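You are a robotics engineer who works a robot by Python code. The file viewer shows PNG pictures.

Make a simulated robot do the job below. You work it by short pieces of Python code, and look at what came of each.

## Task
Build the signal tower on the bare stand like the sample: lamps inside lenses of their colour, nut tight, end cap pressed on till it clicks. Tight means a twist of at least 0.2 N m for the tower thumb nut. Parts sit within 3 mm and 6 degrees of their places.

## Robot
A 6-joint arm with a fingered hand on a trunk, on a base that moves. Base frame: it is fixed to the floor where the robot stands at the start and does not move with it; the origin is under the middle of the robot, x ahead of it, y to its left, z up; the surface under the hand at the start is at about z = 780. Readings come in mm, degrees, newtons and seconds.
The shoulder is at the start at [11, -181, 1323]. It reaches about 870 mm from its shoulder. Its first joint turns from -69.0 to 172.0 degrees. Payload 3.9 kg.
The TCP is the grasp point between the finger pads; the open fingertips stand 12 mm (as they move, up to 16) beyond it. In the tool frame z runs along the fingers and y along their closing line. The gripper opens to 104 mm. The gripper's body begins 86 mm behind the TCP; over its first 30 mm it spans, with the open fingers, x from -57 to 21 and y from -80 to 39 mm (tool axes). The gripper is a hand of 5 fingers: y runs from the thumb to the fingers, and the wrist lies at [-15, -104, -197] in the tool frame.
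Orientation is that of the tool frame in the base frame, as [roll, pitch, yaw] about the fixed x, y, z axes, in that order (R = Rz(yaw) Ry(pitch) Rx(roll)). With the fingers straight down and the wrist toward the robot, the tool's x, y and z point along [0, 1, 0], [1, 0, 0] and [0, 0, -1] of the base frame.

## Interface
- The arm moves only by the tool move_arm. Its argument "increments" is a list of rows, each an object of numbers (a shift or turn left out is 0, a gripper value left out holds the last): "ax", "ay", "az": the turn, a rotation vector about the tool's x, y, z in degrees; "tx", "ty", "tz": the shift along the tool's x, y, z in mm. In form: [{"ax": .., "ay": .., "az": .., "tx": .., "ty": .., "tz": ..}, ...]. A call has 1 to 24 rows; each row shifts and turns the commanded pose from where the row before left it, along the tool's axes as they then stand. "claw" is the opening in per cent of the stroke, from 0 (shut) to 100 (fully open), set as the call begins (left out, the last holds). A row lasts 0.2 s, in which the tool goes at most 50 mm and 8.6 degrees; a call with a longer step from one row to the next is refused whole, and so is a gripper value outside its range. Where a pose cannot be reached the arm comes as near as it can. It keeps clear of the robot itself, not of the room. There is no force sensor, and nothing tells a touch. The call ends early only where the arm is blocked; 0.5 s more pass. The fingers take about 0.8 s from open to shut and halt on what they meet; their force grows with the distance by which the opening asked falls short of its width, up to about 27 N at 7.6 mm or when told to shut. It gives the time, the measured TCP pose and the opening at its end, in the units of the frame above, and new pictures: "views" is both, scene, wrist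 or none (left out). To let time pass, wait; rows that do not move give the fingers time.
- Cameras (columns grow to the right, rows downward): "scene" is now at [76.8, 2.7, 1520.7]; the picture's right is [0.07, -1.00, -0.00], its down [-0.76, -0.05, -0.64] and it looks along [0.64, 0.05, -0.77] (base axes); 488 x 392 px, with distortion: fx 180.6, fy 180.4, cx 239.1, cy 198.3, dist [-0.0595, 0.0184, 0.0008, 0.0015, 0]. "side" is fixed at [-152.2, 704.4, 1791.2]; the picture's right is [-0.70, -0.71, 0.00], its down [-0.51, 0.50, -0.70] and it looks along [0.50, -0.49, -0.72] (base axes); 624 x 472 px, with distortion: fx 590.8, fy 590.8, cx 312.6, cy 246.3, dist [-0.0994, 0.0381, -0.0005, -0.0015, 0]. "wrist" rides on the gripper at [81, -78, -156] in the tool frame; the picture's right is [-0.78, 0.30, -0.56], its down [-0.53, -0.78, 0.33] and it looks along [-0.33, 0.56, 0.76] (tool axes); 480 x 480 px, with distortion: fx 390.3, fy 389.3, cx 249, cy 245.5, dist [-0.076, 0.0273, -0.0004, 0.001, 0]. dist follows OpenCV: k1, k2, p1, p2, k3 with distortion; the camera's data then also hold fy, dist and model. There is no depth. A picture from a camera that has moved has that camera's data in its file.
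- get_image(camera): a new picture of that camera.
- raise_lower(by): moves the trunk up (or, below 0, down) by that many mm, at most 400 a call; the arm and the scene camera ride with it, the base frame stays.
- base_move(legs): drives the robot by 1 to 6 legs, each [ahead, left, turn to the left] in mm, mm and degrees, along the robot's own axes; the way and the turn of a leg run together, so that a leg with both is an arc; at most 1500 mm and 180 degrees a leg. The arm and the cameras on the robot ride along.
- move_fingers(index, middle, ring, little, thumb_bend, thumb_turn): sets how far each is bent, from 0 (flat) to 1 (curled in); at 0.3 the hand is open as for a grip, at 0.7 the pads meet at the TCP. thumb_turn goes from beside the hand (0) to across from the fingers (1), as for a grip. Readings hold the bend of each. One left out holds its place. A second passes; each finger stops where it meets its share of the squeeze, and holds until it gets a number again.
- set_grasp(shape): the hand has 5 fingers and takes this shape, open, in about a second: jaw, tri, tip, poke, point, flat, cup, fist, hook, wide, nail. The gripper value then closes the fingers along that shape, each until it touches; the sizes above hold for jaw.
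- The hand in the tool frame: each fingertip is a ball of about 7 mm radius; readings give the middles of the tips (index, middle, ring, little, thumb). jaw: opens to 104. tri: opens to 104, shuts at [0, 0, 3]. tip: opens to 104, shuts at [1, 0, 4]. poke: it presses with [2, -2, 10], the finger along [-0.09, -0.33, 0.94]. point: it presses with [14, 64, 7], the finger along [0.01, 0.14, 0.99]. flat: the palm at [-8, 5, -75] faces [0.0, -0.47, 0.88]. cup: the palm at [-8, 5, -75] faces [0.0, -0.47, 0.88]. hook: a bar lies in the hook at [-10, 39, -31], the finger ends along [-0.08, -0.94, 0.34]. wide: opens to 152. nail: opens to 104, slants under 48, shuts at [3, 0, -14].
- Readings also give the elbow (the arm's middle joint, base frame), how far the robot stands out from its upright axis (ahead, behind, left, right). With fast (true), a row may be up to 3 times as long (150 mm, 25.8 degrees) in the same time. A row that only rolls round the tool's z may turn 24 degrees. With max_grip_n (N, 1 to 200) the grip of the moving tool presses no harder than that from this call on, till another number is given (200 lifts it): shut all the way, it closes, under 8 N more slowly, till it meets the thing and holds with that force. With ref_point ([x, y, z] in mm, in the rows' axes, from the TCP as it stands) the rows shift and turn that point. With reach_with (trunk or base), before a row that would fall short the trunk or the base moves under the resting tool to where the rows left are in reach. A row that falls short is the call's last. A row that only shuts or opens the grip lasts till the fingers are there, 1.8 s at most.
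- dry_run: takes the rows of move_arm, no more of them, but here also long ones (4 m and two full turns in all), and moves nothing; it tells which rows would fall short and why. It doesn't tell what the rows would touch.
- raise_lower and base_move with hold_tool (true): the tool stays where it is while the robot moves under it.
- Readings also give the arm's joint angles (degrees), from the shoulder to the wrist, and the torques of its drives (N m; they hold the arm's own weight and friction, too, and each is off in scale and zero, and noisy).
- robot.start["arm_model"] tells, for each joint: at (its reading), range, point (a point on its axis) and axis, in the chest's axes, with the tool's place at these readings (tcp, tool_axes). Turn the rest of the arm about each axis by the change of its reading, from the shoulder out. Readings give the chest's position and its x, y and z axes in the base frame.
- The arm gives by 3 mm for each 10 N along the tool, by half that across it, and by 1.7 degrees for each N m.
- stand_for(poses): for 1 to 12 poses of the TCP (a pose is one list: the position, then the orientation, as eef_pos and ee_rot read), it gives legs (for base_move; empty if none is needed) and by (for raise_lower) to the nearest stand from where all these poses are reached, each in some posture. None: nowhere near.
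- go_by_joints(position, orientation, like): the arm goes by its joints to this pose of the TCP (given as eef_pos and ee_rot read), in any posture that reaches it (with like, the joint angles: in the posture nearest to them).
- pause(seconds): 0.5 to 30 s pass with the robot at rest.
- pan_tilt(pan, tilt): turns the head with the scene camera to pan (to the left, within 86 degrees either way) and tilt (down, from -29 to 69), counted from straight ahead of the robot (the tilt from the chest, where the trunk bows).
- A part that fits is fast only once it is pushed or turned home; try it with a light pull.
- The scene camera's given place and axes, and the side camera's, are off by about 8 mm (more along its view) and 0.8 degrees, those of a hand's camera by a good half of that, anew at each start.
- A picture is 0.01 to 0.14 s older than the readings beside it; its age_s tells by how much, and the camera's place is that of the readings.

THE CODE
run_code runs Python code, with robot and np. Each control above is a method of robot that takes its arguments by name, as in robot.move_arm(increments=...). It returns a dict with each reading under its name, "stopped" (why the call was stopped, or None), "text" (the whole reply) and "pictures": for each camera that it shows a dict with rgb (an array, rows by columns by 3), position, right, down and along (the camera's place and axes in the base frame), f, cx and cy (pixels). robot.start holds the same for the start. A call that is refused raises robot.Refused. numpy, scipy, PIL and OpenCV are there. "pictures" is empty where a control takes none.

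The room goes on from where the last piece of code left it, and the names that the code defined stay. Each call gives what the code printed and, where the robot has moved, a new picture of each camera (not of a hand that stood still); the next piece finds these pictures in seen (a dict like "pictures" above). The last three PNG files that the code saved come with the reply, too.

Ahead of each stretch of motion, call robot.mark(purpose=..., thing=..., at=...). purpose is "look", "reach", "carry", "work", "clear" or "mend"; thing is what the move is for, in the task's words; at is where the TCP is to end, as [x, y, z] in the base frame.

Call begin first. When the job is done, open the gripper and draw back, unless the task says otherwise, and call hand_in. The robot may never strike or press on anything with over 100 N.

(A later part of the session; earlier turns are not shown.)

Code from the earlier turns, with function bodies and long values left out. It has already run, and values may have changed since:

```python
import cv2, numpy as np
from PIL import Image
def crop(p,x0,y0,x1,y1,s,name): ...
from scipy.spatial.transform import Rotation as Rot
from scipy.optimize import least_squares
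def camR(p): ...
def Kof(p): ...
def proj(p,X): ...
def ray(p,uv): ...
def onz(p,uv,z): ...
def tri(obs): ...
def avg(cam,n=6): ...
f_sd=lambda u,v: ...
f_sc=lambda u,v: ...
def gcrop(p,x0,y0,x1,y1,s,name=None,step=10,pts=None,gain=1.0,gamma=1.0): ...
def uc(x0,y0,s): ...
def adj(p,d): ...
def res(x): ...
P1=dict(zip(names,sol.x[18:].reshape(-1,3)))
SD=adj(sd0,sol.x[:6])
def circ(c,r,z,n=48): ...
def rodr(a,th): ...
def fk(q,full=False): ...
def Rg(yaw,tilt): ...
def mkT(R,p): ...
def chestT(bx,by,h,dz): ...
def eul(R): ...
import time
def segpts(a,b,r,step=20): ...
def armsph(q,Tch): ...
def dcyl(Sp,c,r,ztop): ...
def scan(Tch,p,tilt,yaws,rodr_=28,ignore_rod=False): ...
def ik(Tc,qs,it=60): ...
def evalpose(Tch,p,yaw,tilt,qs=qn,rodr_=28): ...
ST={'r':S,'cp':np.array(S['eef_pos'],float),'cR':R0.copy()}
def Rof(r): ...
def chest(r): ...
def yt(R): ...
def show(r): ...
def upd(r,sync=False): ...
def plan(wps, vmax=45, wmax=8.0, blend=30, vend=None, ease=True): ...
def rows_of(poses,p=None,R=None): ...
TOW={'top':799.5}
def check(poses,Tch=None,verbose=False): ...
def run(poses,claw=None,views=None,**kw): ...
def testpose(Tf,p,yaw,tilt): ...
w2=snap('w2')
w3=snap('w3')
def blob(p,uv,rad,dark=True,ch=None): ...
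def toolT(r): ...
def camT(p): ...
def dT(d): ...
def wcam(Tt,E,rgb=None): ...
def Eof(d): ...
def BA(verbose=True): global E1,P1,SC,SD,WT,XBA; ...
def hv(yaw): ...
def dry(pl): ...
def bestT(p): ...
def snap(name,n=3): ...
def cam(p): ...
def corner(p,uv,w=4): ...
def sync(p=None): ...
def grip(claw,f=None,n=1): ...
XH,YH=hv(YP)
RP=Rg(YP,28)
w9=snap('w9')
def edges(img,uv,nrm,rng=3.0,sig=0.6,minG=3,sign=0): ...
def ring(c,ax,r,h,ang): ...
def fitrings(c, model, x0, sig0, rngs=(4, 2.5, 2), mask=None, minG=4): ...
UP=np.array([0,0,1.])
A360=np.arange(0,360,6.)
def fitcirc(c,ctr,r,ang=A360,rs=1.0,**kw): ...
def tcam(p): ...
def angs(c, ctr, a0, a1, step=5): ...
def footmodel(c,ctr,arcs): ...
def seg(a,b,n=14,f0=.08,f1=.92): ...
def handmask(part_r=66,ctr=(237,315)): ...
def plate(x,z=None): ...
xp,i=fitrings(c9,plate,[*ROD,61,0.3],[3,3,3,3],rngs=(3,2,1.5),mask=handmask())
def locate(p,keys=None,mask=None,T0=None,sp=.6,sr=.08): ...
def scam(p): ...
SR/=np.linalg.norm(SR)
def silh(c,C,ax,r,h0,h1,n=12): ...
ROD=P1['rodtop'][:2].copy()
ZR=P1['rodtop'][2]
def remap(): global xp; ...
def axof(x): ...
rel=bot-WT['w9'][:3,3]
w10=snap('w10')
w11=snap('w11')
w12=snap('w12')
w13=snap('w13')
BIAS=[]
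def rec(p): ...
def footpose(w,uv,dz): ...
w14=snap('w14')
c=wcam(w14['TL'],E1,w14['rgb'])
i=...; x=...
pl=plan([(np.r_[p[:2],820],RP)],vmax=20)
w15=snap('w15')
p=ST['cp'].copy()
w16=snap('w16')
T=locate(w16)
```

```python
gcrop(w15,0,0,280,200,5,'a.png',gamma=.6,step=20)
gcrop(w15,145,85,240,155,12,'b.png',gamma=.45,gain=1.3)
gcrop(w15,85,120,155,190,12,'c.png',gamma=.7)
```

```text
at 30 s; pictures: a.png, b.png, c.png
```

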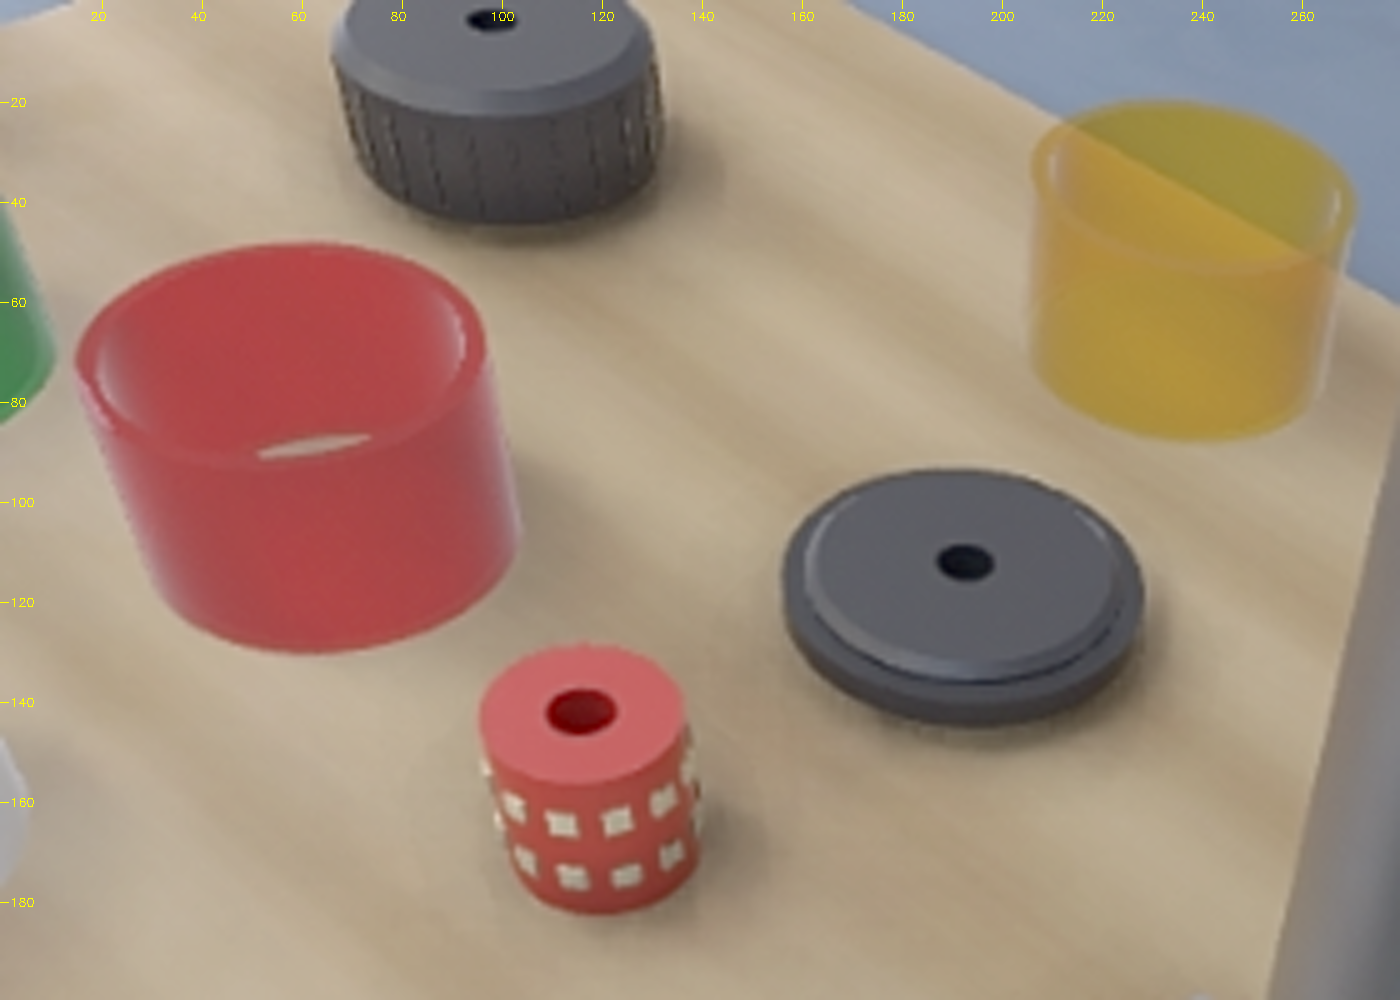

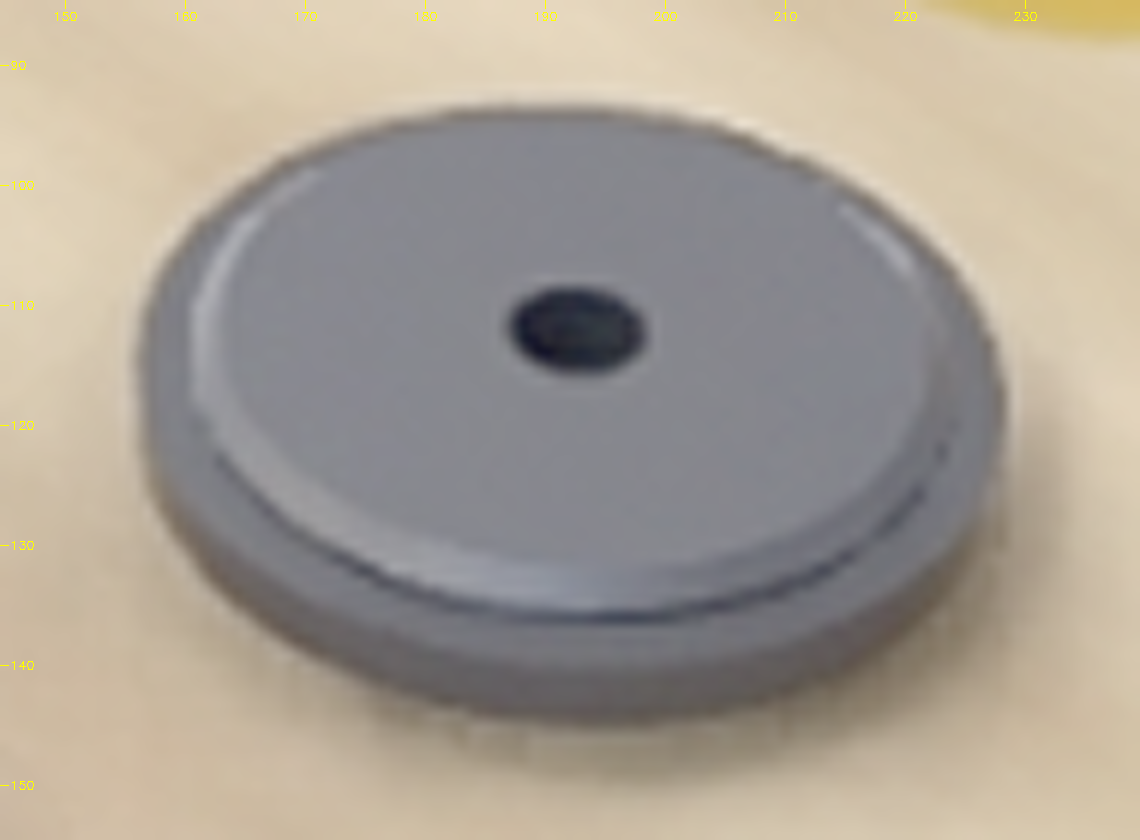

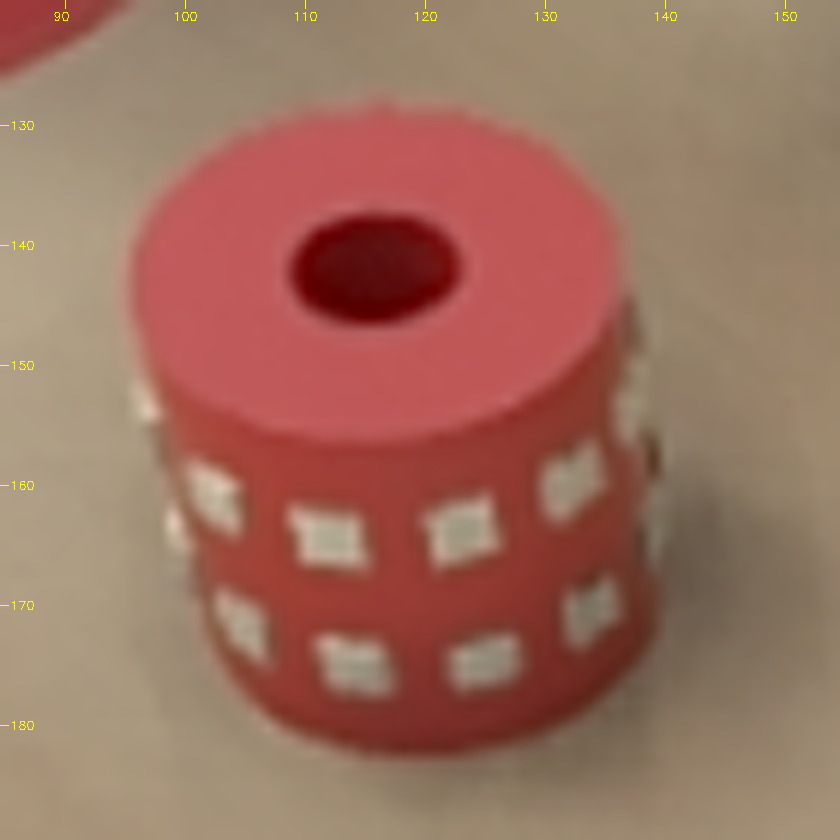

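```python
def azim(c,ctr):
    d=c['position']-ctr; u=np.cross([0,1,0],UP); v=np.cross(UP,u); return np.degrees(np.arctan2(d@v,d@u))
def near(c,ctr,w=70,step=7): return azim(c,np.array(ctr,float))+np.arange(-w,w+.1,step)
def far(c,ctr,w=85,step=7): return near(c,ctr,w,step)+180
A15=np.arange(0,360,15.)
G={'zb':787.5,'zp':801.5,'px':xp[0],'py':xp[1],'pa':61.7,'pf':0.,'rx':ROD[0],'ry':ROD[1],'rz':ZR,'rr':3.8,'rt':3.0,'rh':4.4,'Hl':25.5,'Rl':13.,'Hd':11.,'Hf1':8.,'Hf0':3.,'Rd':28.,'HL':32.,'RL':28.,'Ht':26.,'Hn':15.5,'rn':4.2,'b1':0.,'b2':0.,'b3':0.,'b4':0.}
for k in('lampR','d1','top','nut','lensR','lensG'): G[k+'x'],G[k+'y']=P1[k][:2]
G['lensRx'],G['lensRy']=558.8,286.7; G['lensGx'],G['lensGy']=519.7,366.6
GV=[w2,w3,w9,w10,w11,w12,w13,w14,w15]
for w in GV: w['Ti']=WT[w['name']] if w['name'] in WT else w['TL']
def rodmask(w):
    m=handmask(75,(237,308)).astype(np.uint8)
    if w['name'] in('w2','w3'):
        m[:]=0; cv2.fillPoly(m,[np.array([[245,205],[285,170],[350,148],[400,148],[480,190],[480,480],[435,480],[385,378],[305,415],[250,448],[175,462],[172,420],[205,382],[250,345],[290,275],[262,245]],np.int32)],1)
    m2=m.copy(); c=wcam(w['Ti'],E1); u=proj(c,[[*ROD,z] for z in np.linspace(802,min(ZR,c['position'][2]-45),12)])
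    if w['name'] not in('w2','w3'):
        for a,b,z in zip(u[:-1],u[1:],np.linspace(802,min(ZR,c['position'][2]-45),12)[1:]):
            cv2.line(m2,tuple(a.astype(int)),tuple(b.astype(int)),1,int(8+8*390/np.linalg.norm(c['position']-[*ROD,z])))
    return m>0,m2>0
def gcurves(g,w,c0):
    zb=g['zb']; L=[]; C=lambda k,h=0:np.array([g[k+'x'],g[k+'y'],zb+h]); C0=lambda k:np.r_[P1[k][:2],800]
    L+=[(0,s) for s in plate([g['px'],g['py'],g['pa'],g['pf']],g['zp'])] if w['name'] not in('w2','w3') else []
    for k,h,r in(('lampR','Hl','rh'),('d1','Hd','rh'),('top','Ht','rh'),('nut','Hn','rn')): L.append((0,ring(C(k,g[h]),UP,g[r],0,A15)))
    L.append((0,ring(C('lampR',g['Hl']),UP,g['Rl'],0,A15)))
    L.append((0,ring(C('d1',g['Hf1']),UP,g['Rd'],0,far(c0,C0('d1')))))
    for k in('lensR','lensG'): L+=[(0,ring(C(k,g['HL']),UP,g['RL'],0,far(c0,C0(k)))),(0,ring(C(k),UP,g['RL'],0,near(c0,C0(k),55)))]
    if w['name'] not in('w2','w3','w9'):
        L+=[(0,ring(C('lampR'),UP,g['Rl'],0,near(c0,C0('lampR'),55,10))),(0,ring(C('d1',g['Hf0']),UP,g['Rd'],0,near(c0,C0('d1'),60)))]
    for (a,b,f1,k1,k2) in (('bc1','bc2',.45,'b1','b2'),('bc1','bc4',.33,'b3','b4')):
        A,B=np.r_[P1[a][:2],zb],np.r_[P1[b][:2],zb]; n=np.cross(B-A,UP); n/=np.linalg.norm(n); L.append((0,seg(A+g[k1]*n,A+f1*(B-A)+g[k2]*n,24,.03,1)))
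    R3=np.array([g['rx'],g['ry'],0])
    if w['name'] in('w9','w12','w13','w14'): L.append((1,ring(R3,UP,g['rt'],g['rz'],A15)))
    rr={'w9':(815,1010),'w14':(955,1018),'w15':(850,950),'w13':(1008,1021)}.get(w['name'])
    if rr: L+=[(1,s) for s in silh(c0,R3+[0,0,900],UP,g['rr'],rr[0]-900,rr[1]-900,14)]
    return L
def GBA(rngs=(2.5,1.75)):
    global G,E1
    keys=list(G); nk=len(keys); x=np.r_[[G[k] for k in keys],XBA[12:18],np.zeros(6*len(GV))]; xg0=x[:nk].copy()
    for i,w in enumerate(GV):
        D=np.linalg.inv(w['T'])@w['Ti']; x[nk+6+6*i:nk+12+6*i]=np.r_[D[:3,3],np.degrees(Rot.from_matrix(D[:3,:3]).as_rotvec())]
        w['c0']=wcam(w['Ti'],E1); w['img']=cv2.GaussianBlur(w['rgb'].astype(np.float32),(0,0),0.5); w['masks']=rodmask(w)
    def pr(x,i):
        w=GV[i]; c=wcam(w['T']@dT(x[nk+6+6*i:nk+12+6*i]),Eof(x[nk:nk+6])); L=gcurves(dict(zip(keys,x[:nk])),w,w['c0']); return c,L
    for rng in rngs:
        D=[]
        for i,w in enumerate(GV):
            c,L=pr(x,i); UV=[];N=[];F=[]
            for f,l in L:
                u=proj(c,l); t=np.gradient(u,axis=0); t/=np.linalg.norm(t,axis=1,keepdims=True); UV.append(u); N.append(np.c_[t[:,1],-t[:,0]]); F+=[f]*len(u)
            UV=np.vstack(UV);N=np.vstack(N);F=np.array(F); d,_=edges(w['img'],UV,N,rng,minG=4); ok=~np.isnan(d)&(UV>3).all(1)&(UV<476).all(1)
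            ii=np.clip(UV.round().astype(int),0,479); ok&=(F==1)|~w['masks'][1][ii[:,1],ii[:,0]]; D.append((UV+d[:,None]*N,N,ok))
        def rv(x,i):
            c,L=pr(x,i); Tg,N,ok=D[i]; return ((proj(c,np.vstack([l for f,l in L]))-Tg)*N).sum(1)[ok]/0.4
        def prior(x): return np.r_[(x[:nk]-xg0)/3,(x[nk:nk+6]-XBA[12:18])/[.73,.7,.85,.08,.08,.08],x[nk+6:]/np.tile([.6,.6,.6,.08,.08,.08],len(GV))]
        for it in range(4):
            r=[rv(x,i) for i in range(len(GV))]; off=np.r_[0,np.cumsum([len(a) for a in r])]; J=np.zeros((off[-1],len(x)))
            for j in range(len(x)):
                x2=x.copy(); x2[j]+=1e-3
                for i in (range(len(GV)) if j<nk+6 else [(j-nk-6)//6]): J[off[i]:off[i+1],j]=(rv(x2,i)-r[i])/1e-3
            r=np.concatenate(r); W=1/(1+(r/0.8)**2); p0_=prior(x); Jp=np.diag(prior(x+1)-p0_)
            H=J.T@(W[:,None]*J)+Jp.T@Jp; x=x-np.linalg.solve(H,J.T@(W*r)+Jp.T@p0_)
        print('n',len(r),'med px',np.median(np.abs(r))*0.4)
    sd=np.sqrt(np.diag(np.linalg.inv(H))); G=dict(zip(keys,x[:nk])); print({k:(round(float(G[k]),2),round(float(s),2)) for k,s in zip(keys,sd)}); print('E',x[nk:nk+6].round(2),XBA[12:18].round(2))
    E1=Eof(x[nk:nk+6])
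    for i,w in enumerate(GV):
        w['TL']=w['T']@dT(x[nk+6+6*i:nk+12+6*i]); print(w['name'],(w['TL'][:3,3]-w['T'][:3,3]).round(2),x[nk+9+6*i:nk+12+6*i].round(2),(w['TL'][:3,3]-w['cmd'][:3,3]).round(2) if 'cmd' in w else '')
t=time.time(); GBA(); print(time.time()-t)
```

```text
n 2390 med px 0.07340484147444203
n 2372 med px 0.07367776593096648
{'zb': (788.35, 0.97), 'zp': (802.32, 0.97), 'px': (534.66, 0.43), 'py': (67.13, 0.42), 'pa': (61.67, 0.12), 'pf': (-0.13, 0.09), 'rx': (534.66, 0.43), 'ry': (67.26, 0.43), 'rz': (1054.82, 0.8), 'rr': (3.83, 0.02), 'rt': (2.95, 0.02), 'rh': (4.28, 0.02), 'Hl': (24.89, 0.13), 'Rl': (12.9, 0.04), 'Hd': (10.87, 0.2), 'Hf1': (7.92, 0.21), 'Hf0': (2.69, 0.27), 'Rd': (27.77, 0.1), 'HL': (31.91, 0.15), 'RL': (27.74, 0.07), 'Ht': (26.08, 0.15), 'Hn': (15.62, 0.47), 'rn': (4.06, 0.05), 'b1': (0.43, 0.68), 'b2': (0.22, 0.68), 'b3': (-0.07, 0.62), 'b4': (-0.2, 0.47), 'lampRx': (555.95, 0.41), 'lampRy': (206.2, 0.41), 'd1x': (626.54, 0.4), 'd1y': (215.82, 0.41), 'topx': (638.04, 0.47), 'topy': (367.71, 0.53), 'nutx': (549.01, 0.57), 'nuty': (435.81, 0.79), 'lensRx': (558.78, 0.44), 'lensRy': (287.1, 0.46), 'lensGx': (519.9, 0.52), 'lensGy': (367.13, 0.56)}
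E [-3.83 -3.17  2.71 -0.36 -0.33  0.13] [-3.73 -2.4   2.61 -0.27 -0.33  0.16]
w2 [ 0.19  0.14 -0.52] [-0.01 -0.01 -0.02] 
w3 [-0.04  0.25 -0.39] [-0.01  0.    0.06] 
w9 [-0.27  1.02  0.3 ] [-0.02 -0.02  0.01] [ 1.34 -0.14 -0.76]
w10 [ 0.33 -0.37 -0.21] [-0.03 -0.03  0.03] [0.9  0.5  1.04]
w11 [0.61 0.16 0.38] [-0.04  0.04 -0.02] [ 0.57  0.49 -0.05]
w12 [-0.46 -0.35 -0.49] [-0.01 -0.04  0.02] [ 0.36 -1.1   3.95]
w13 [-0.64  0.02  0.72] [ 0.02 -0.05 -0.06] [ 0.32 -1.74  0.47]
w14 [ 0.33 -0.8  -0.3 ] [-0.03  0.04 -0.02] [ 0.82 -1.54  1.01]
w15 [-0.04 -0.22  0.43] [ 0.01  0.07 -0.03] [ 1.09 -0.17  1.94]
7.697508811950684
at 30 s; pictures: none, as the robot has not moved
```

```python
ZB=G['zb']; ZP=G['zp']; ROD=np.array([G['rx'],G['ry']]); ZR=G['rz']
MAP={'plate':plate([G['px'],G['py'],G['pa'],G['pf']],ZP)}
for k,h,r in(('lampR','Hl','rh'),('d1','Hd','rh'),('top','Ht','rh'),('nut','Hn','rn')):
    P1[k]=np.array([G[k+'x'],G[k+'y'],ZB+G[h]]); MAP[k]=[ring(P1[k],UP,G[r],0,A15)]
MAP['lampR'].append(ring(P1['lampR'],UP,G['Rl'],0,A15))
for k in('lensR','lensG'):
    P1[k]=np.array([G[k+'x'],G[k+'y'],ZB+G['HL']]); c_=wcam(w11['TL'],E1)
    MAP[k]=[ring(P1[k],UP,G['RL'],0,far(c_,P1[k],75)),ring(P1[k],UP,G['RL'],-G['HL'],near(c_,P1[k],50))]
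for nm,(a,b,f1,k1,k2) in {'be1':('bc1','bc2',.45,'b1','b2'),'be2':('bc1','bc4',.33,'b3','b4')}.items():
    A,B=np.r_[P1[a][:2],ZB],np.r_[P1[b][:2],ZB]; n=np.cross(B-A,UP); n/=np.linalg.norm(n); MAP[nm]=[seg(A+G[k1]*n,A+f1*(B-A)+G[k2]*n,24,.03,1)]
for k in('lampW','lampG','lampB','lampY'): P1[k][2]=ZB+25
for k in('d2','d3','d4'): P1[k][2]=ZB+11
for k in('lensW','lensB','lensY'): P1[k][2]=ZB+32
P1['lensW'][:2]=[471.5,269.3]; P1['lensY'][:2]=[704.5,253]
TOW['top']=829.3
def pre_of(k,yaw,z,off=(1.8,-0.5)):
    xh,yh=hv(yaw); return np.r_[P1[k][:2],z]-off[0]*xh-off[1]*yh
p=ST['cp'].copy(); tgt=pre_of('lampW',30,845)
pl=plan([(p+[0,0,22]-6*XH,RP,18),(p+[0,0,50]-70*XH,RP,35),(tgt+[6,4,18],RP),(tgt,RP,20)],blend=14); check(pl,verbose=True); dry(pl)
robot.mark(purpose='reach',thing='white lamp',at=[float(v) for v in pre_of('lampW',30,807)])
run(pl[:5]); r=run(pl[5:],claw=52); print(r['fingertips'])
w17=snap('w17'); c=cam(w17)
gcrop(w17,130,200,350,440,5,'a.png',step=20,pts=proj(c,np.vstack([ring(P1['lampW'],UP,r,0,A15) for r in(4.3,13)])))
```

```text
[539.  63. 828.] (30.0, 28.0, 0.0) [ 19.  49.   0.  79.  85. -73. -18.] [  0.  42.  20.  12.  38. 934.]
[545.  52. 842.] (30.0, 28.0, 0.0) [ 21.  50.   0.  76.  86. -75. -18.] [  0.  40.  33.  17.  28. 948.]
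[560.  27. 855.] (30.0, 28.0, 0.0) [ 28.  50.   0.  68.  85. -79. -23.] [  0.  36.  54.  37.  11. 960.]
[563.  -1. 865.] (30.0, 28.0, 0.0) [ 32.  51.   0.  62.  85. -83. -27.] [  0.  32.  66.  54.  18. 970.]
[532. -27. 865.] (30.0, 28.0, 0.0) [ 23.  58.   0.  66.  95. -79. -27.] [  0.  36.  61.  49.  58. 969.]
[500. -54. 864.] (30.0, 28.0, 0.0) [ 12.  66.   0.  69. 107. -74. -31.] [  0.  41.  76.  62.  99. 968.]
[469. -79. 863.] (30.0, 28.0, 0.0) [  1.  74.   0.  70. 121. -68. -37.] [  0.  43. 104.  86. 137. 967.]
[451. -94. 857.] (30.0, 28.0, 0.0) [ -6.  78.   0.  69. 129. -66. -43.] [  0.  35. 123. 102. 159. 961.]
[446. -97. 845.] (30.0, 28.0, 0.0) [ -6.  77.   0.  67. 128. -66. -44.] [  0.  36. 128. 105. 165. 949.]
rows 9 ikerr 0.0 margin/rod/tower/sample/armz [ 32.  20.  12.  11. 934.] qend [ -6.  77.   0.  67. 128. -66. -44.]
t 31.5 stop None pos [531.0, -26.5, 867.0] ytr (29.95, 28.0, -0.09) err [-0.8  0.9  2.3] w 74.0 q [20.7, 59.7, 0.0, 69.6, 96.7, -77.3, -25.7] ch [-41.9, 338.5, 1210.1]
t 33.5 stop None pos [444.1, -97.4, 843.6] ytr (29.95, 27.9, -0.09) err [-1.4  0.1 -1.4] w 53.7 q [-9.3, 79.1, 0.0, 69.2, 131.1, -63.9, -44.5] ch [-44.5, 337.5, 1211.0]
[[8.9, 34.1, 3.5], [-9.3, 33.8, 3.5], [-24.8, -6.5, -55.8], [-36.0, -6.8, -61.0], [0.1, -34.6, 2.4]]
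at 33 s; pictures: scene, wrist, side, a.png
```

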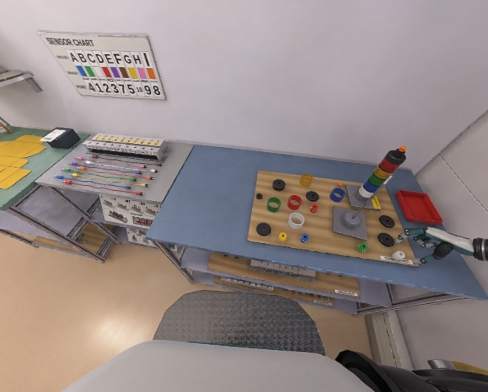

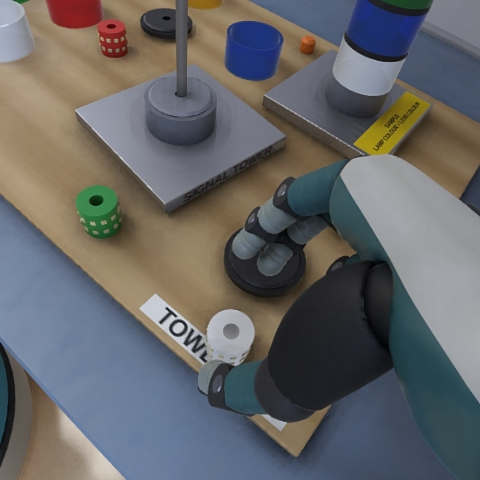

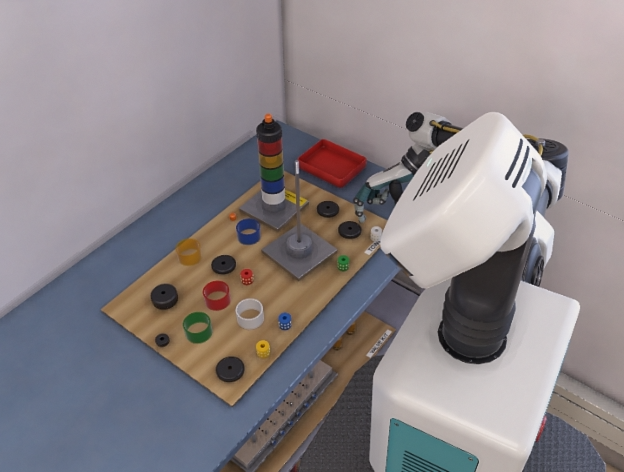

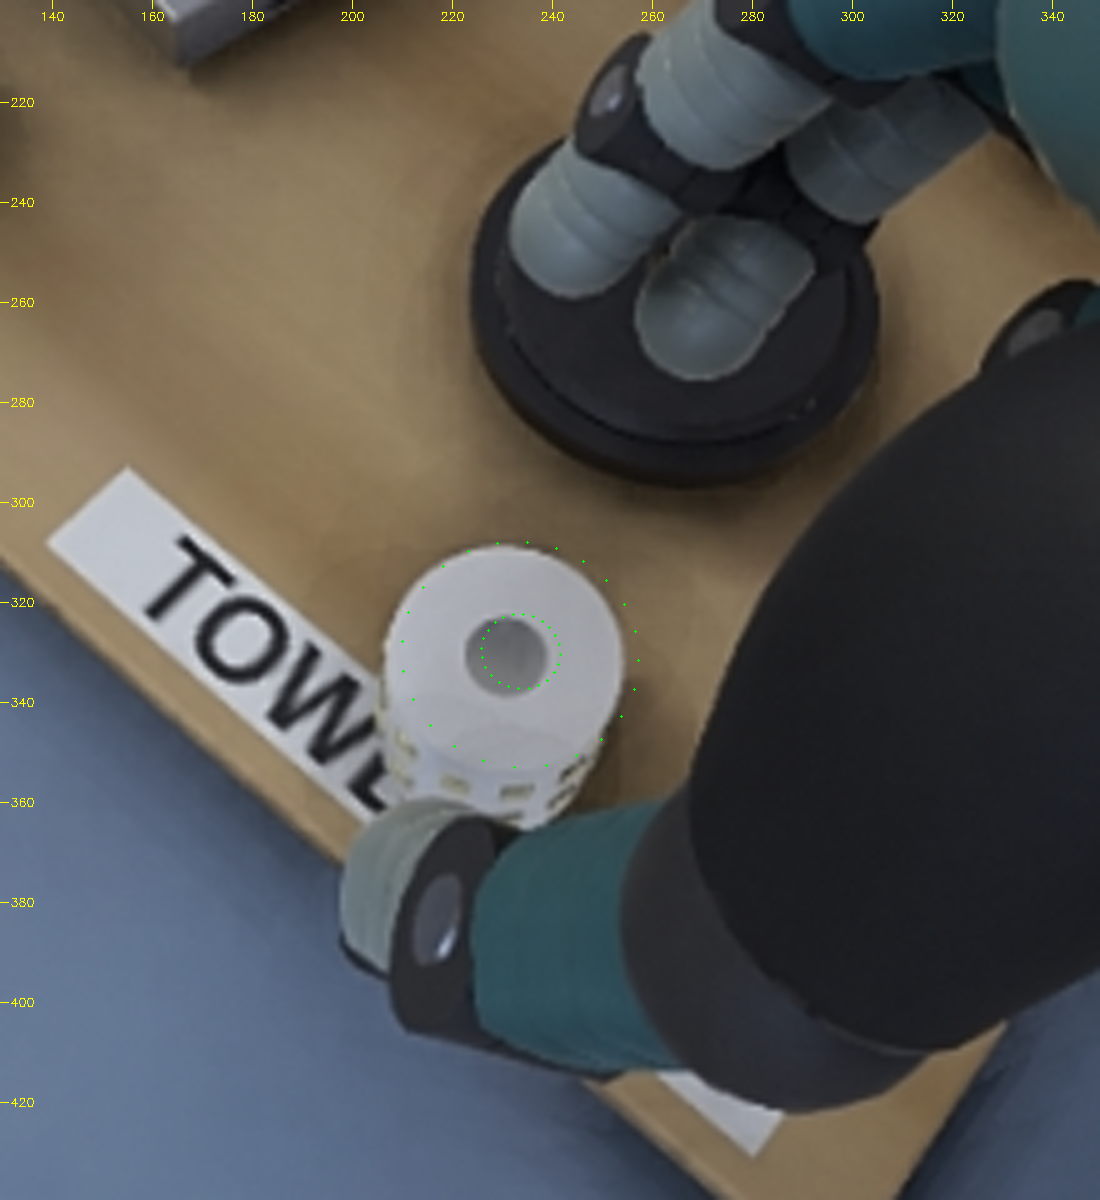

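```python
def findlamp(w,k):
    c=cam(w); ctr=P1[k].copy(); 
    x,i=fitrings(c,lambda x:[ring(np.r_[x[:2],ctr[2]],UP,4.3,0,A15),ring(np.r_[x[:2],ctr[2]],UP,12.9,0,far(c,ctr,100,10))],ctr[:2],[5,5],rngs=(6,3,1.5),minG=2.5)
    print(k,x.round(2),(x-ctr[:2]).round(1),i['n'],round(i['med'],2)); P1[k][:2]=x; return i
def descend(w,k,yaw,z,off=(1.8,-0.5),claw=None,v=14,tilt=28):
    tgt=pre_of(k,yaw,z,off); d=tgt-w['T'][:3,3]; p=ST['cp']+d
    p[2]=0.5*(p[2]+z)
    pl=plan([(np.r_[p[:2],ST['cp'][2]-8],Rg(yaw,tilt)),(p,Rg(yaw,tilt))],vmax=v,blend=5); return run(pl,claw=claw)
findlamp(w17,'lampW')
r=descend(w17,'lampW',30,808,(1.8,0.3),claw=37,v=10); print(r['fingertips'])
w18=snap('w18',2); r=grip(0,8); w19=snap('w19')
Image.fromarray(np.hstack([gcrop(w,170,220,320,400,4,gamma=.8) for w in (w18,w19)])).save('a.png')
```

```text
lampW [442.59 -95.5 ] [-1.6  0.6] 45 0.23
t 34.7 stop None pos [444.1, -97.7, 807.6] ytr (29.95, 27.9, -0.09) err [-0.1 -0.3 -1.1] w 39.7 q [-2.2, 70.7, 0.0, 65.0, 120.7, -67.7, -44.6] ch [-44.4, 337.5, 1211.0]
[[9.2, 26.4, 4.0], [-9.0, 26.4, 4.2], [-25.3, -6.7, -55.4], [-36.0, -6.8, -61.0], [-0.1, -26.6, 3.2]]
t 36.3 stop None pos [444.6, -97.2, 807.6] ytr (29.95, 27.9, -0.09) err [ 0.4  0.2 -1.1] w 22.1 q [-2.0, 70.6, 0.0, 65.0, 120.5, -67.7, -44.5] ch [-44.5, 337.6, 1211.0]
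[0.63, 0.64, 0.97, 0.98, 0.6, 1.0] [[7.6, 16.5, 4.0], [-9.6, 14.6, 3.2], [-25.4, -7.4, -58.3], [-35.4, -8.1, -64.4], [1.2, -20.0, 3.0]]
at 36 s; pictures: scene, wrist, side, a.png
```

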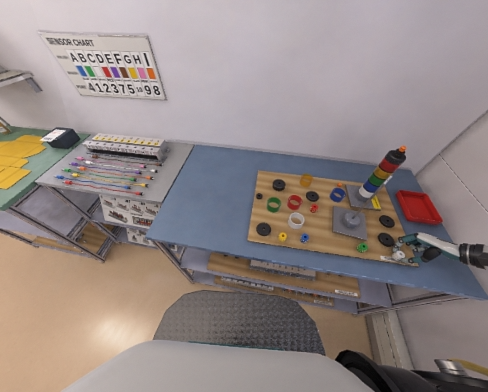

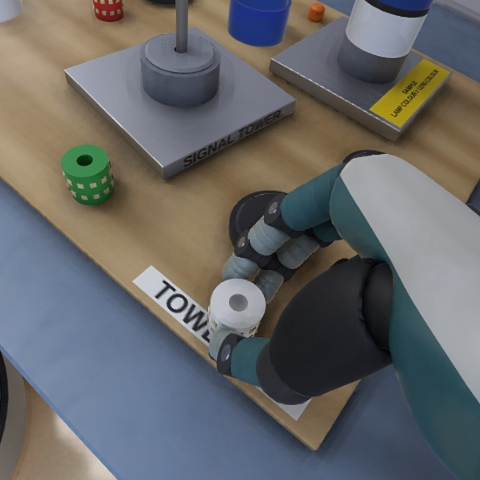

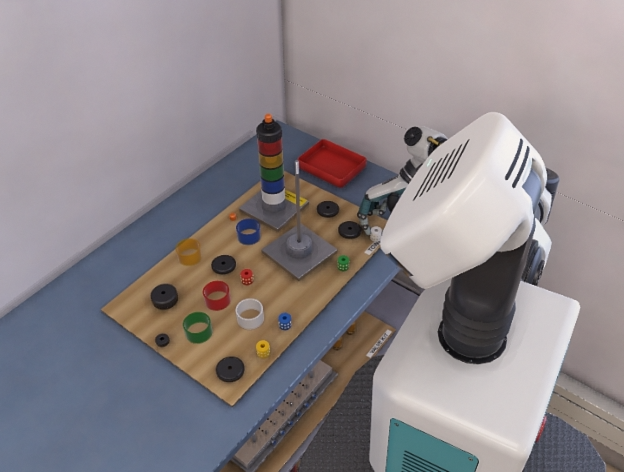

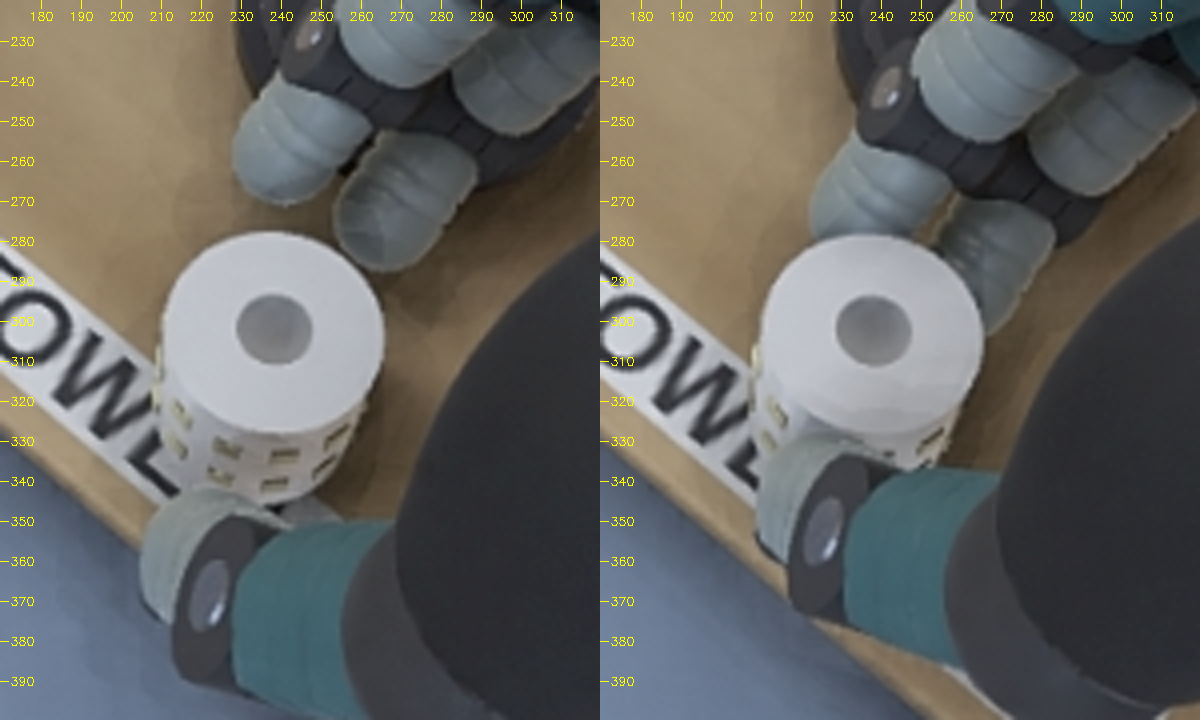

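```python
def lamppose(w,x0,T=None,fixtilt=False,sig=(2,2,2,3,3),rngs=(4,2,1.5),dims=None,hole=True):
    T=w.get('TL',w['T']) if T is None else T; c=wcam(T,E1,w['rgb']); ctr=np.array(x0[:3],float)
    At=angs(c,ctr,-200,60,6) ; As=None
    def m(x):
        ax=axof(x); L=[ring(x[:3],ax,x[6],0,At)]
        if hole: L.append(ring(x[:3],ax,x[5],0,A360))
        return L
    d=LD if dims is None else dims
    x,i=fitrings(c,m,[*x0[:5],*d],list(sig)+([.3,.3] if fixtilt else [.02,.01]),rngs=rngs,minG=2.5); print('lamp',x.round(2),'rel',(x[:3]-T[:3,3]).round(2),i['n'],round(i['med'],2),i['sd'][:5].round(2)); w['fi']=i; return x
LD=[4.4,12.95]
xa=lamppose(w18,[*P1['lampW'],0,0],fixtilt=True,sig=(2,2,.01,.01,.01))
xb=lamppose(w19,[*P1['lampW'],0,0],fixtilt=True,sig=(2,2,.01,.01,.01))
xc=lamppose(w19,[*P1['lampW'],0,0],dims=xb[5:])
rel=xb[:3]-w19['T'][:3,3]
HB=np.array([0.7,0.4,0.5])   # hand error at the hover, from the foot
hov=np.r_[ROD,ZR+25+5]-rel-HB
p=ST['cp'].copy()
wps=[(p+[4,2,40],RP,25),([530,-20,900],RP),([550,15,1000],RP),(hov+[12,-38,14],RP),(hov+[2,-6,8],RP,20),(hov,RP,8)]
pl=plan(wps,blend=14); check(pl,verbose=True); dry(pl)
```

```text
lamp [442.63 -95.41 813.35  -0.     0.     4.5   13.03] rel [-1.27  2.36  5.03] 102 0.08 [0.03 0.02 0.01 0.01 0.01]
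lamp [442.85 -95.22 813.35   0.     0.     4.49  12.99] rel [-1.43  2.36  4.91] 100 0.09 [0.03 0.02 0.01 0.01 0.01]
lamp [ 4.4248e+02 -9.5480e+01  8.1437e+02  1.7300e+00  5.9000e-01  4.4900e+00
  1.2990e+01] rel [-1.81  2.1   5.93] 101 0.07 [0.19 0.13 0.48 0.54 0.57]
[446. -97. 824.] (30.0, 28.0, 0.0) [ -2.  72.   0.  66. 122. -68. -44.] [  0.  42. 127. 103. 165. 928.]
[450. -93. 847.] (30.0, 28.0, 0.0) [ -5.  76.   0.  68. 126. -66. -42.] [  0.  38. 122. 100. 159. 951.]
[472. -73. 864.] (30.0, 28.0, 0.0) [  1.  74.   0.  71. 119. -68. -36.] [  0.  45.  97.  81. 131. 968.]
[501. -47. 882.] (30.0, 28.0, 0.0) [ 11.  69.   0.  73. 109. -72. -28.] [  0.  43.  70.  67.  94. 987.]
[528. -21. 902.] (30.0, 28.0, 0.0) [ 20.  63.   0.  74. 100. -77. -22.] [   0.   38.   54.   73.   58. 1007.]
[538.  -6. 940.] (30.0, 28.0, 0.0) [ 24.  64.   0.  77.  98. -80. -16.] [   0.   35.   48.  107.   42. 1023.]
[546.   8. 980.] (30.0, 28.0, 0.0) [ 29.  63.   0.  80.  96. -84. -10.] [   0.   31.   47.  142.   29. 1029.]
[ 549.   18. 1021.] (30.0, 28.0, 0.0) [ 34.  63.   0.  82.  95. -88.  -6.] [   0.   27.   46.  179.   23. 1038.]
[ 548.   23. 1063.] (30.0, 28.0, 0.0) [ 39.  63.   0.  83.  94. -92.  -1.] [   0.   23.   44.  219.   28. 1049.]
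[ 546.   30. 1090.] (30.0, 28.0, 0.0) [ 43.  63.   0.  85.  94. -95.   2.] [   0.   20.   51.  243.   43. 1055.]
[ 541.   48. 1089.] (30.0, 28.0, 0.0) [ 40.  64.   0.  89.  95. -93.   5.] [   0.   22.   47.  241.   51. 1055.]
[ 537.   60. 1085.] (30.0, 28.0, 0.0) [ 38.  64.   0.  92.  96. -90.   7.] [   0.   25.   46.  236.   53. 1054.]
[ 535.   64. 1079.] (30.0, 28.0, 0.0) [ 37.  65.   0.  93.  96. -89.   7.] [   0.   26.   43.  230.   52. 1052.]
rows 13 ikerr 0.0 margin/rod/tower/sample/armz [ 20.  43.  67.  23. 928.] qend [ 37.  65.   0.  93.  96. -89.   7.]
at 36 s; pictures: scene, wrist, side
```

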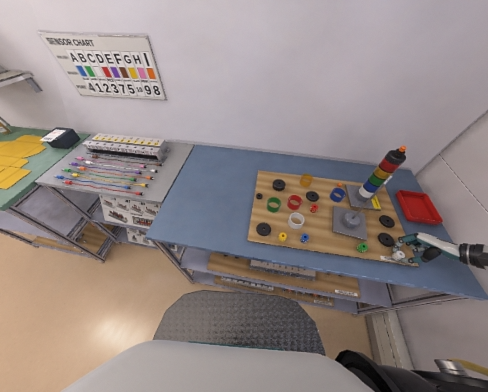

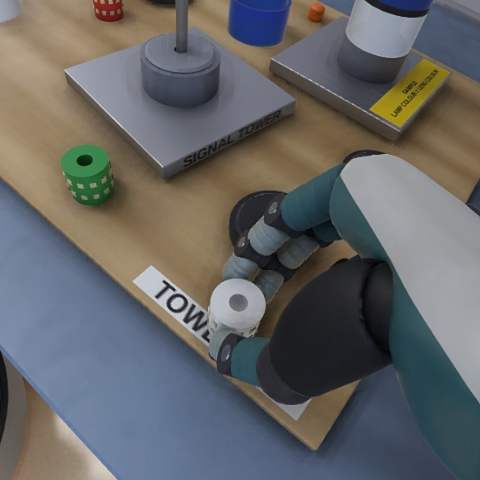

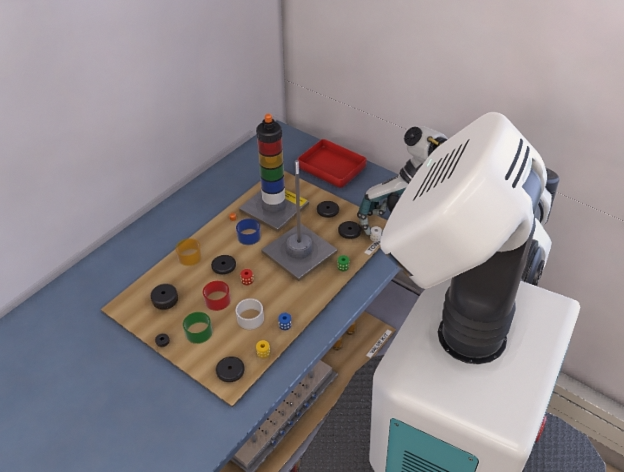

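```python
robot.mark(purpose='carry',thing='white lamp onto the rod',at=[float(hov[0]),float(hov[1]),849.5])
r=run(pl); print(r['fingertips'])
w20=snap('w20'); sd20=avg('side',4); T=locate(w20,mask=handmask(40,(237,308))); rec(w20)
x=lamppose(w20,[*(T[:3,3]+rel),0,0],dims=xb[5:]); print('bottom',x[:3]-25*axof(x)-np.r_[ROD,ZR])
cs=scam(sd20)
a=gcrop(w20,190,255,285,365,8,gamma=1.0,pts=proj(wcam(T,E1),np.vstack([ring(x[:3],axof(x),r_,h,A15) for r_,h in((4.5,0),(13,0),(13,-25))])))
b=gcrop(sd20,275,132,319,187,16,gamma=.8,pts=proj(cs,np.vstack([ring(x[:3],axof(x),r_,h,A15) for r_,h in((4.5,0),(13,0),(13,-25))])))
Image.fromarray(np.hstack([a,b])).save('a.png')
```

```text
t 40.1 stop None pos [534.2, 65.2, 1081.2] ytr (29.95, 27.9, -0.09) err [-1.2  0.7  1.8] w 18.9 q [36.0, 65.7, 0.0, 94.8, 96.6, -88.3, 8.1] ch [-43.0, 338.4, 1211.3]
[[9.5, 14.8, 4.0], [-8.9, 14.4, 3.2], [-26.1, -4.3, -66.0], [-37.3, -6.1, -70.1], [1.6, -19.4, 2.7]]
locate [-0.87  0.55  0.2  -0.01 -0.01  0.01] n 286 med 0.09 sd [0.24 0.18 0.18] -> [ 534.95   64.98 1080.11]
bias [ 535.4   64.5 1079.4] [-0.45  0.49  0.7 ] rot [-0.06  0.09 -0.07] [10.87, 13.16, -0.47, 2.47, -0.1, 0.58, -0.06]
lamp [ 533.35   67.1  1085.41    3.25   -2.41    4.5    12.99] rel [-1.59  2.12  5.29] 96 0.06 [0.2  0.14 0.51 0.56 0.64]
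bottom [-2.72321612  0.89306724  5.650077  ]
at 40 s; pictures: scene, wrist, side, a.png
```

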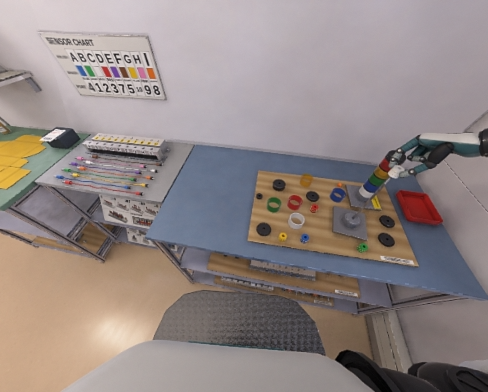

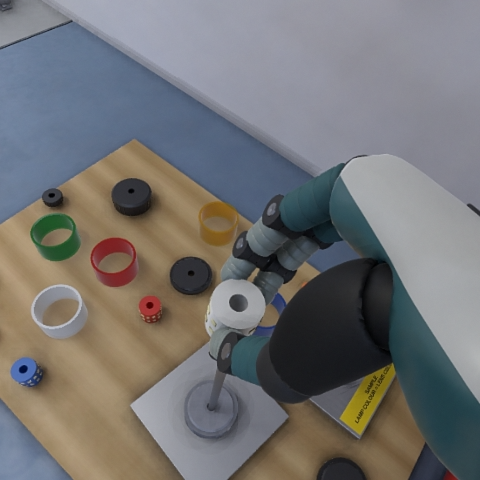

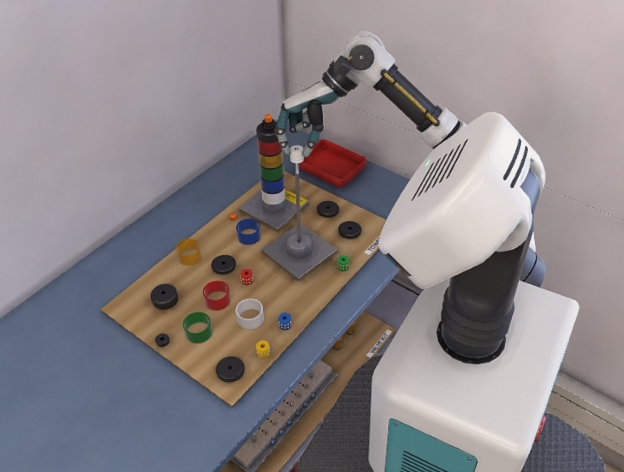

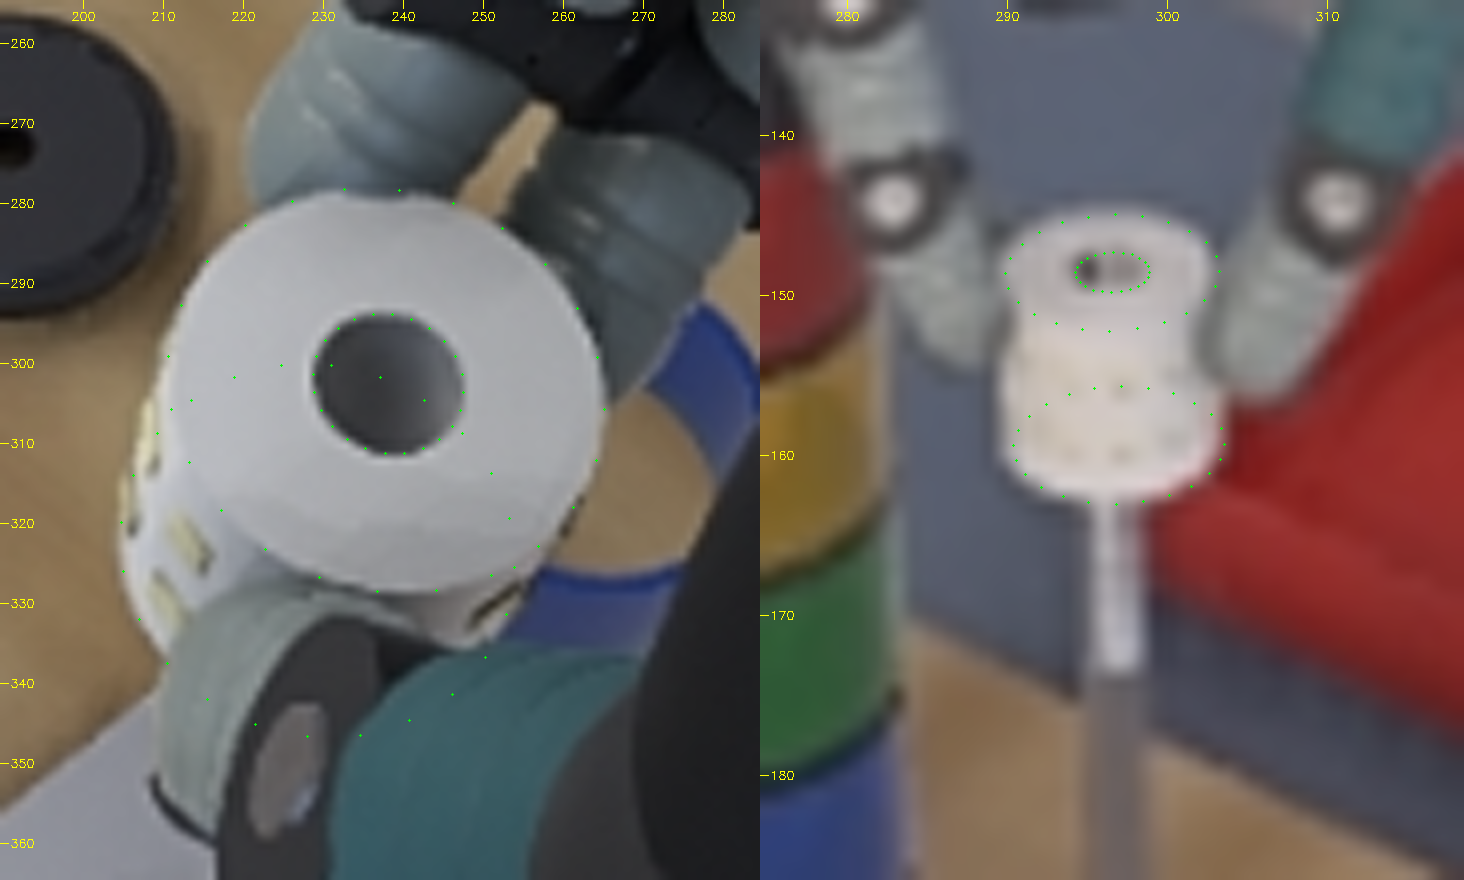

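```python
def fitmulti(items,x0,sig0,rngs=(3,2,1.5),minG=3):
    # items: (camera, model(x)->curves, sigma px, range factor)
    x=np.array(x0,float); x0=x.copy(); sig0=np.array(sig0,float); imgs=[cv2.GaussianBlur(it[0]['rgb'].astype(np.float32),(0,0),0.5) for it in items]
    for rng in rngs:
        D=[]
        for (c,m,sg,rf),img in zip(items,imgs):
            UV=[];N=[]
            for L in m(x):
                u=proj(c,L); t=np.gradient(u,axis=0); t/=np.linalg.norm(t,axis=1,keepdims=True); UV.append(u); N.append(np.c_[t[:,1],-t[:,0]])
            UV=np.vstack(UV);N=np.vstack(N); d,_=edges(img,UV,N,max(1.5,rng*rf),minG=minG); D.append((UV+d[:,None]*N,N,~np.isnan(d)))
        f=lambda x:np.concatenate([((proj(c,np.vstack(m(x)))-Tg)*N).sum(1)[ok]/sg for (c,m,sg,rf),(Tg,N,ok) in zip(items,D)]+[(x-x0)/sig0])
        s=least_squares(f,x,loss='cauchy',f_scale=1.5,x_scale=np.minimum(sig0,1)); x=s.x
    n=sum(d[2].sum() for d in D)
    return x,dict(sd=np.sqrt(np.diag(np.linalg.pinv(s.jac.T@s.jac))),n=int(n),med=float(np.median(np.abs(s.fun[:n]))),pts=[d[0][d[2]] for d in D])
def lampfit(w,sd,x0,hole=True,name='a.png'):
    T=w['TL']; c=wcam(T,E1,w['rgb']); ctr=np.array(x0[:3],float); At=angs(c,ctr,-190,-112,6); At2=angs(c,ctr,-65,20,6); Ab=angs(c,ctr,150,180,5)
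    def mw(x):
        ax=axof(x); L=[ring(x[:3],ax,12.99,0,At),ring(x[:3],ax,12.99,0,At2),ring(x[:3],ax,12.99,-25,Ab)]
        if hole: L.append(ring(x[:3],ax,4.49,0,A360))
        s=silh(c,x[:3],ax,12.99,-4,-1,3)+silh(c,x[:3],ax,12.99,-24,-21,3); return L+s
    items=[(c,mw,.3,1)]
    if sd is not None:
        cs=scam(sd); An=near(cs,ctr,75,8); Af=far(cs,ctr,55,10)
        def ms(x):
            ax=axof(x); C=x[:3]+x[5]*np.array(SD['down'])+SOFF*SR; return [ring(C,ax,13,-25,An),ring(C,ax,13,0,Af)]
        items.append((cs,ms,.3,.6))
    x,i=fitmulti(items,[*x0[:5],-1],[2,2,2,3,3,1]); ax=axof(x); b=x[:3]-25*ax
    print('lamp',x.round(2),'rel',(x[:3]-T[:3,3]).round(2),i['n'],round(i['med'],2),i['sd'].round(2),'bottom-rod',(b-np.r_[ROD,ZR]).round(2),'tilt xh,y',(np.degrees(ax@XH).round(2),np.degrees(ax@YH).round(2)))
    ims=[gcrop(w,190,255,285,365,8,pts=proj(c,np.vstack(mw(x))))]
    if sd is not None:
        u=proj(cs,x[:3])[0].astype(int); ims.append(gcrop(sd,u[0]-22,u[1]-16,u[0]+22,u[1]+39,16,gamma=.8,pts=proj(cs,np.vstack(ms(x)))))
    Image.fromarray(np.hstack(ims)).save(name); return x
cs=scam(sd20)
for z0,z1 in((960,1015),(880,950)):
    xx,i=fitrings(cs,lambda x:silh(cs,np.r_[ROD,0]+x[0]*SR+[0,0,z0],UP,x[1],0,z1-z0),[0,4],[3,1],rngs=(2,1.5)); print('rod in side',z0,xx.round(2))
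print(proj(cs,[*ROD,ZR]),'seen 296.35,160.5')
SOFF=-0.15
x1=lampfit(w20,None,x); x2=lampfit(w20,sd20,x)
```

```text
rod in side 960 [-0.31  4.11]
rod in side 880 [-0.03  3.69]
[[296.37190119 160.7826393 ]] seen 296.35,160.5
lamp [ 5.33260e+02  6.70400e+01  1.08563e+03  3.08000e+00 -3.06000e+00
 -1.00000e+00] rel [-1.69  2.05  5.52] 102 0.26 [0.15 0.1  0.36 0.27 0.54 1.  ] bottom-rod [-2.75  1.11  5.88] tilt xh,y (np.float64(-4.18), np.float64(1.14))
lamp [ 5.33500e+02  6.71900e+01  1.08504e+03  2.77000e+00 -4.31000e+00
 -7.40000e-01] rel [-1.45  2.21  4.92] 136 0.24 [0.12 0.08 0.27 0.24 0.33 0.24] bottom-rod [-2.36  1.81  5.32] tilt xh,y (np.float64(-5.11), np.float64(0.24))
at 40 s; pictures: a.png
```

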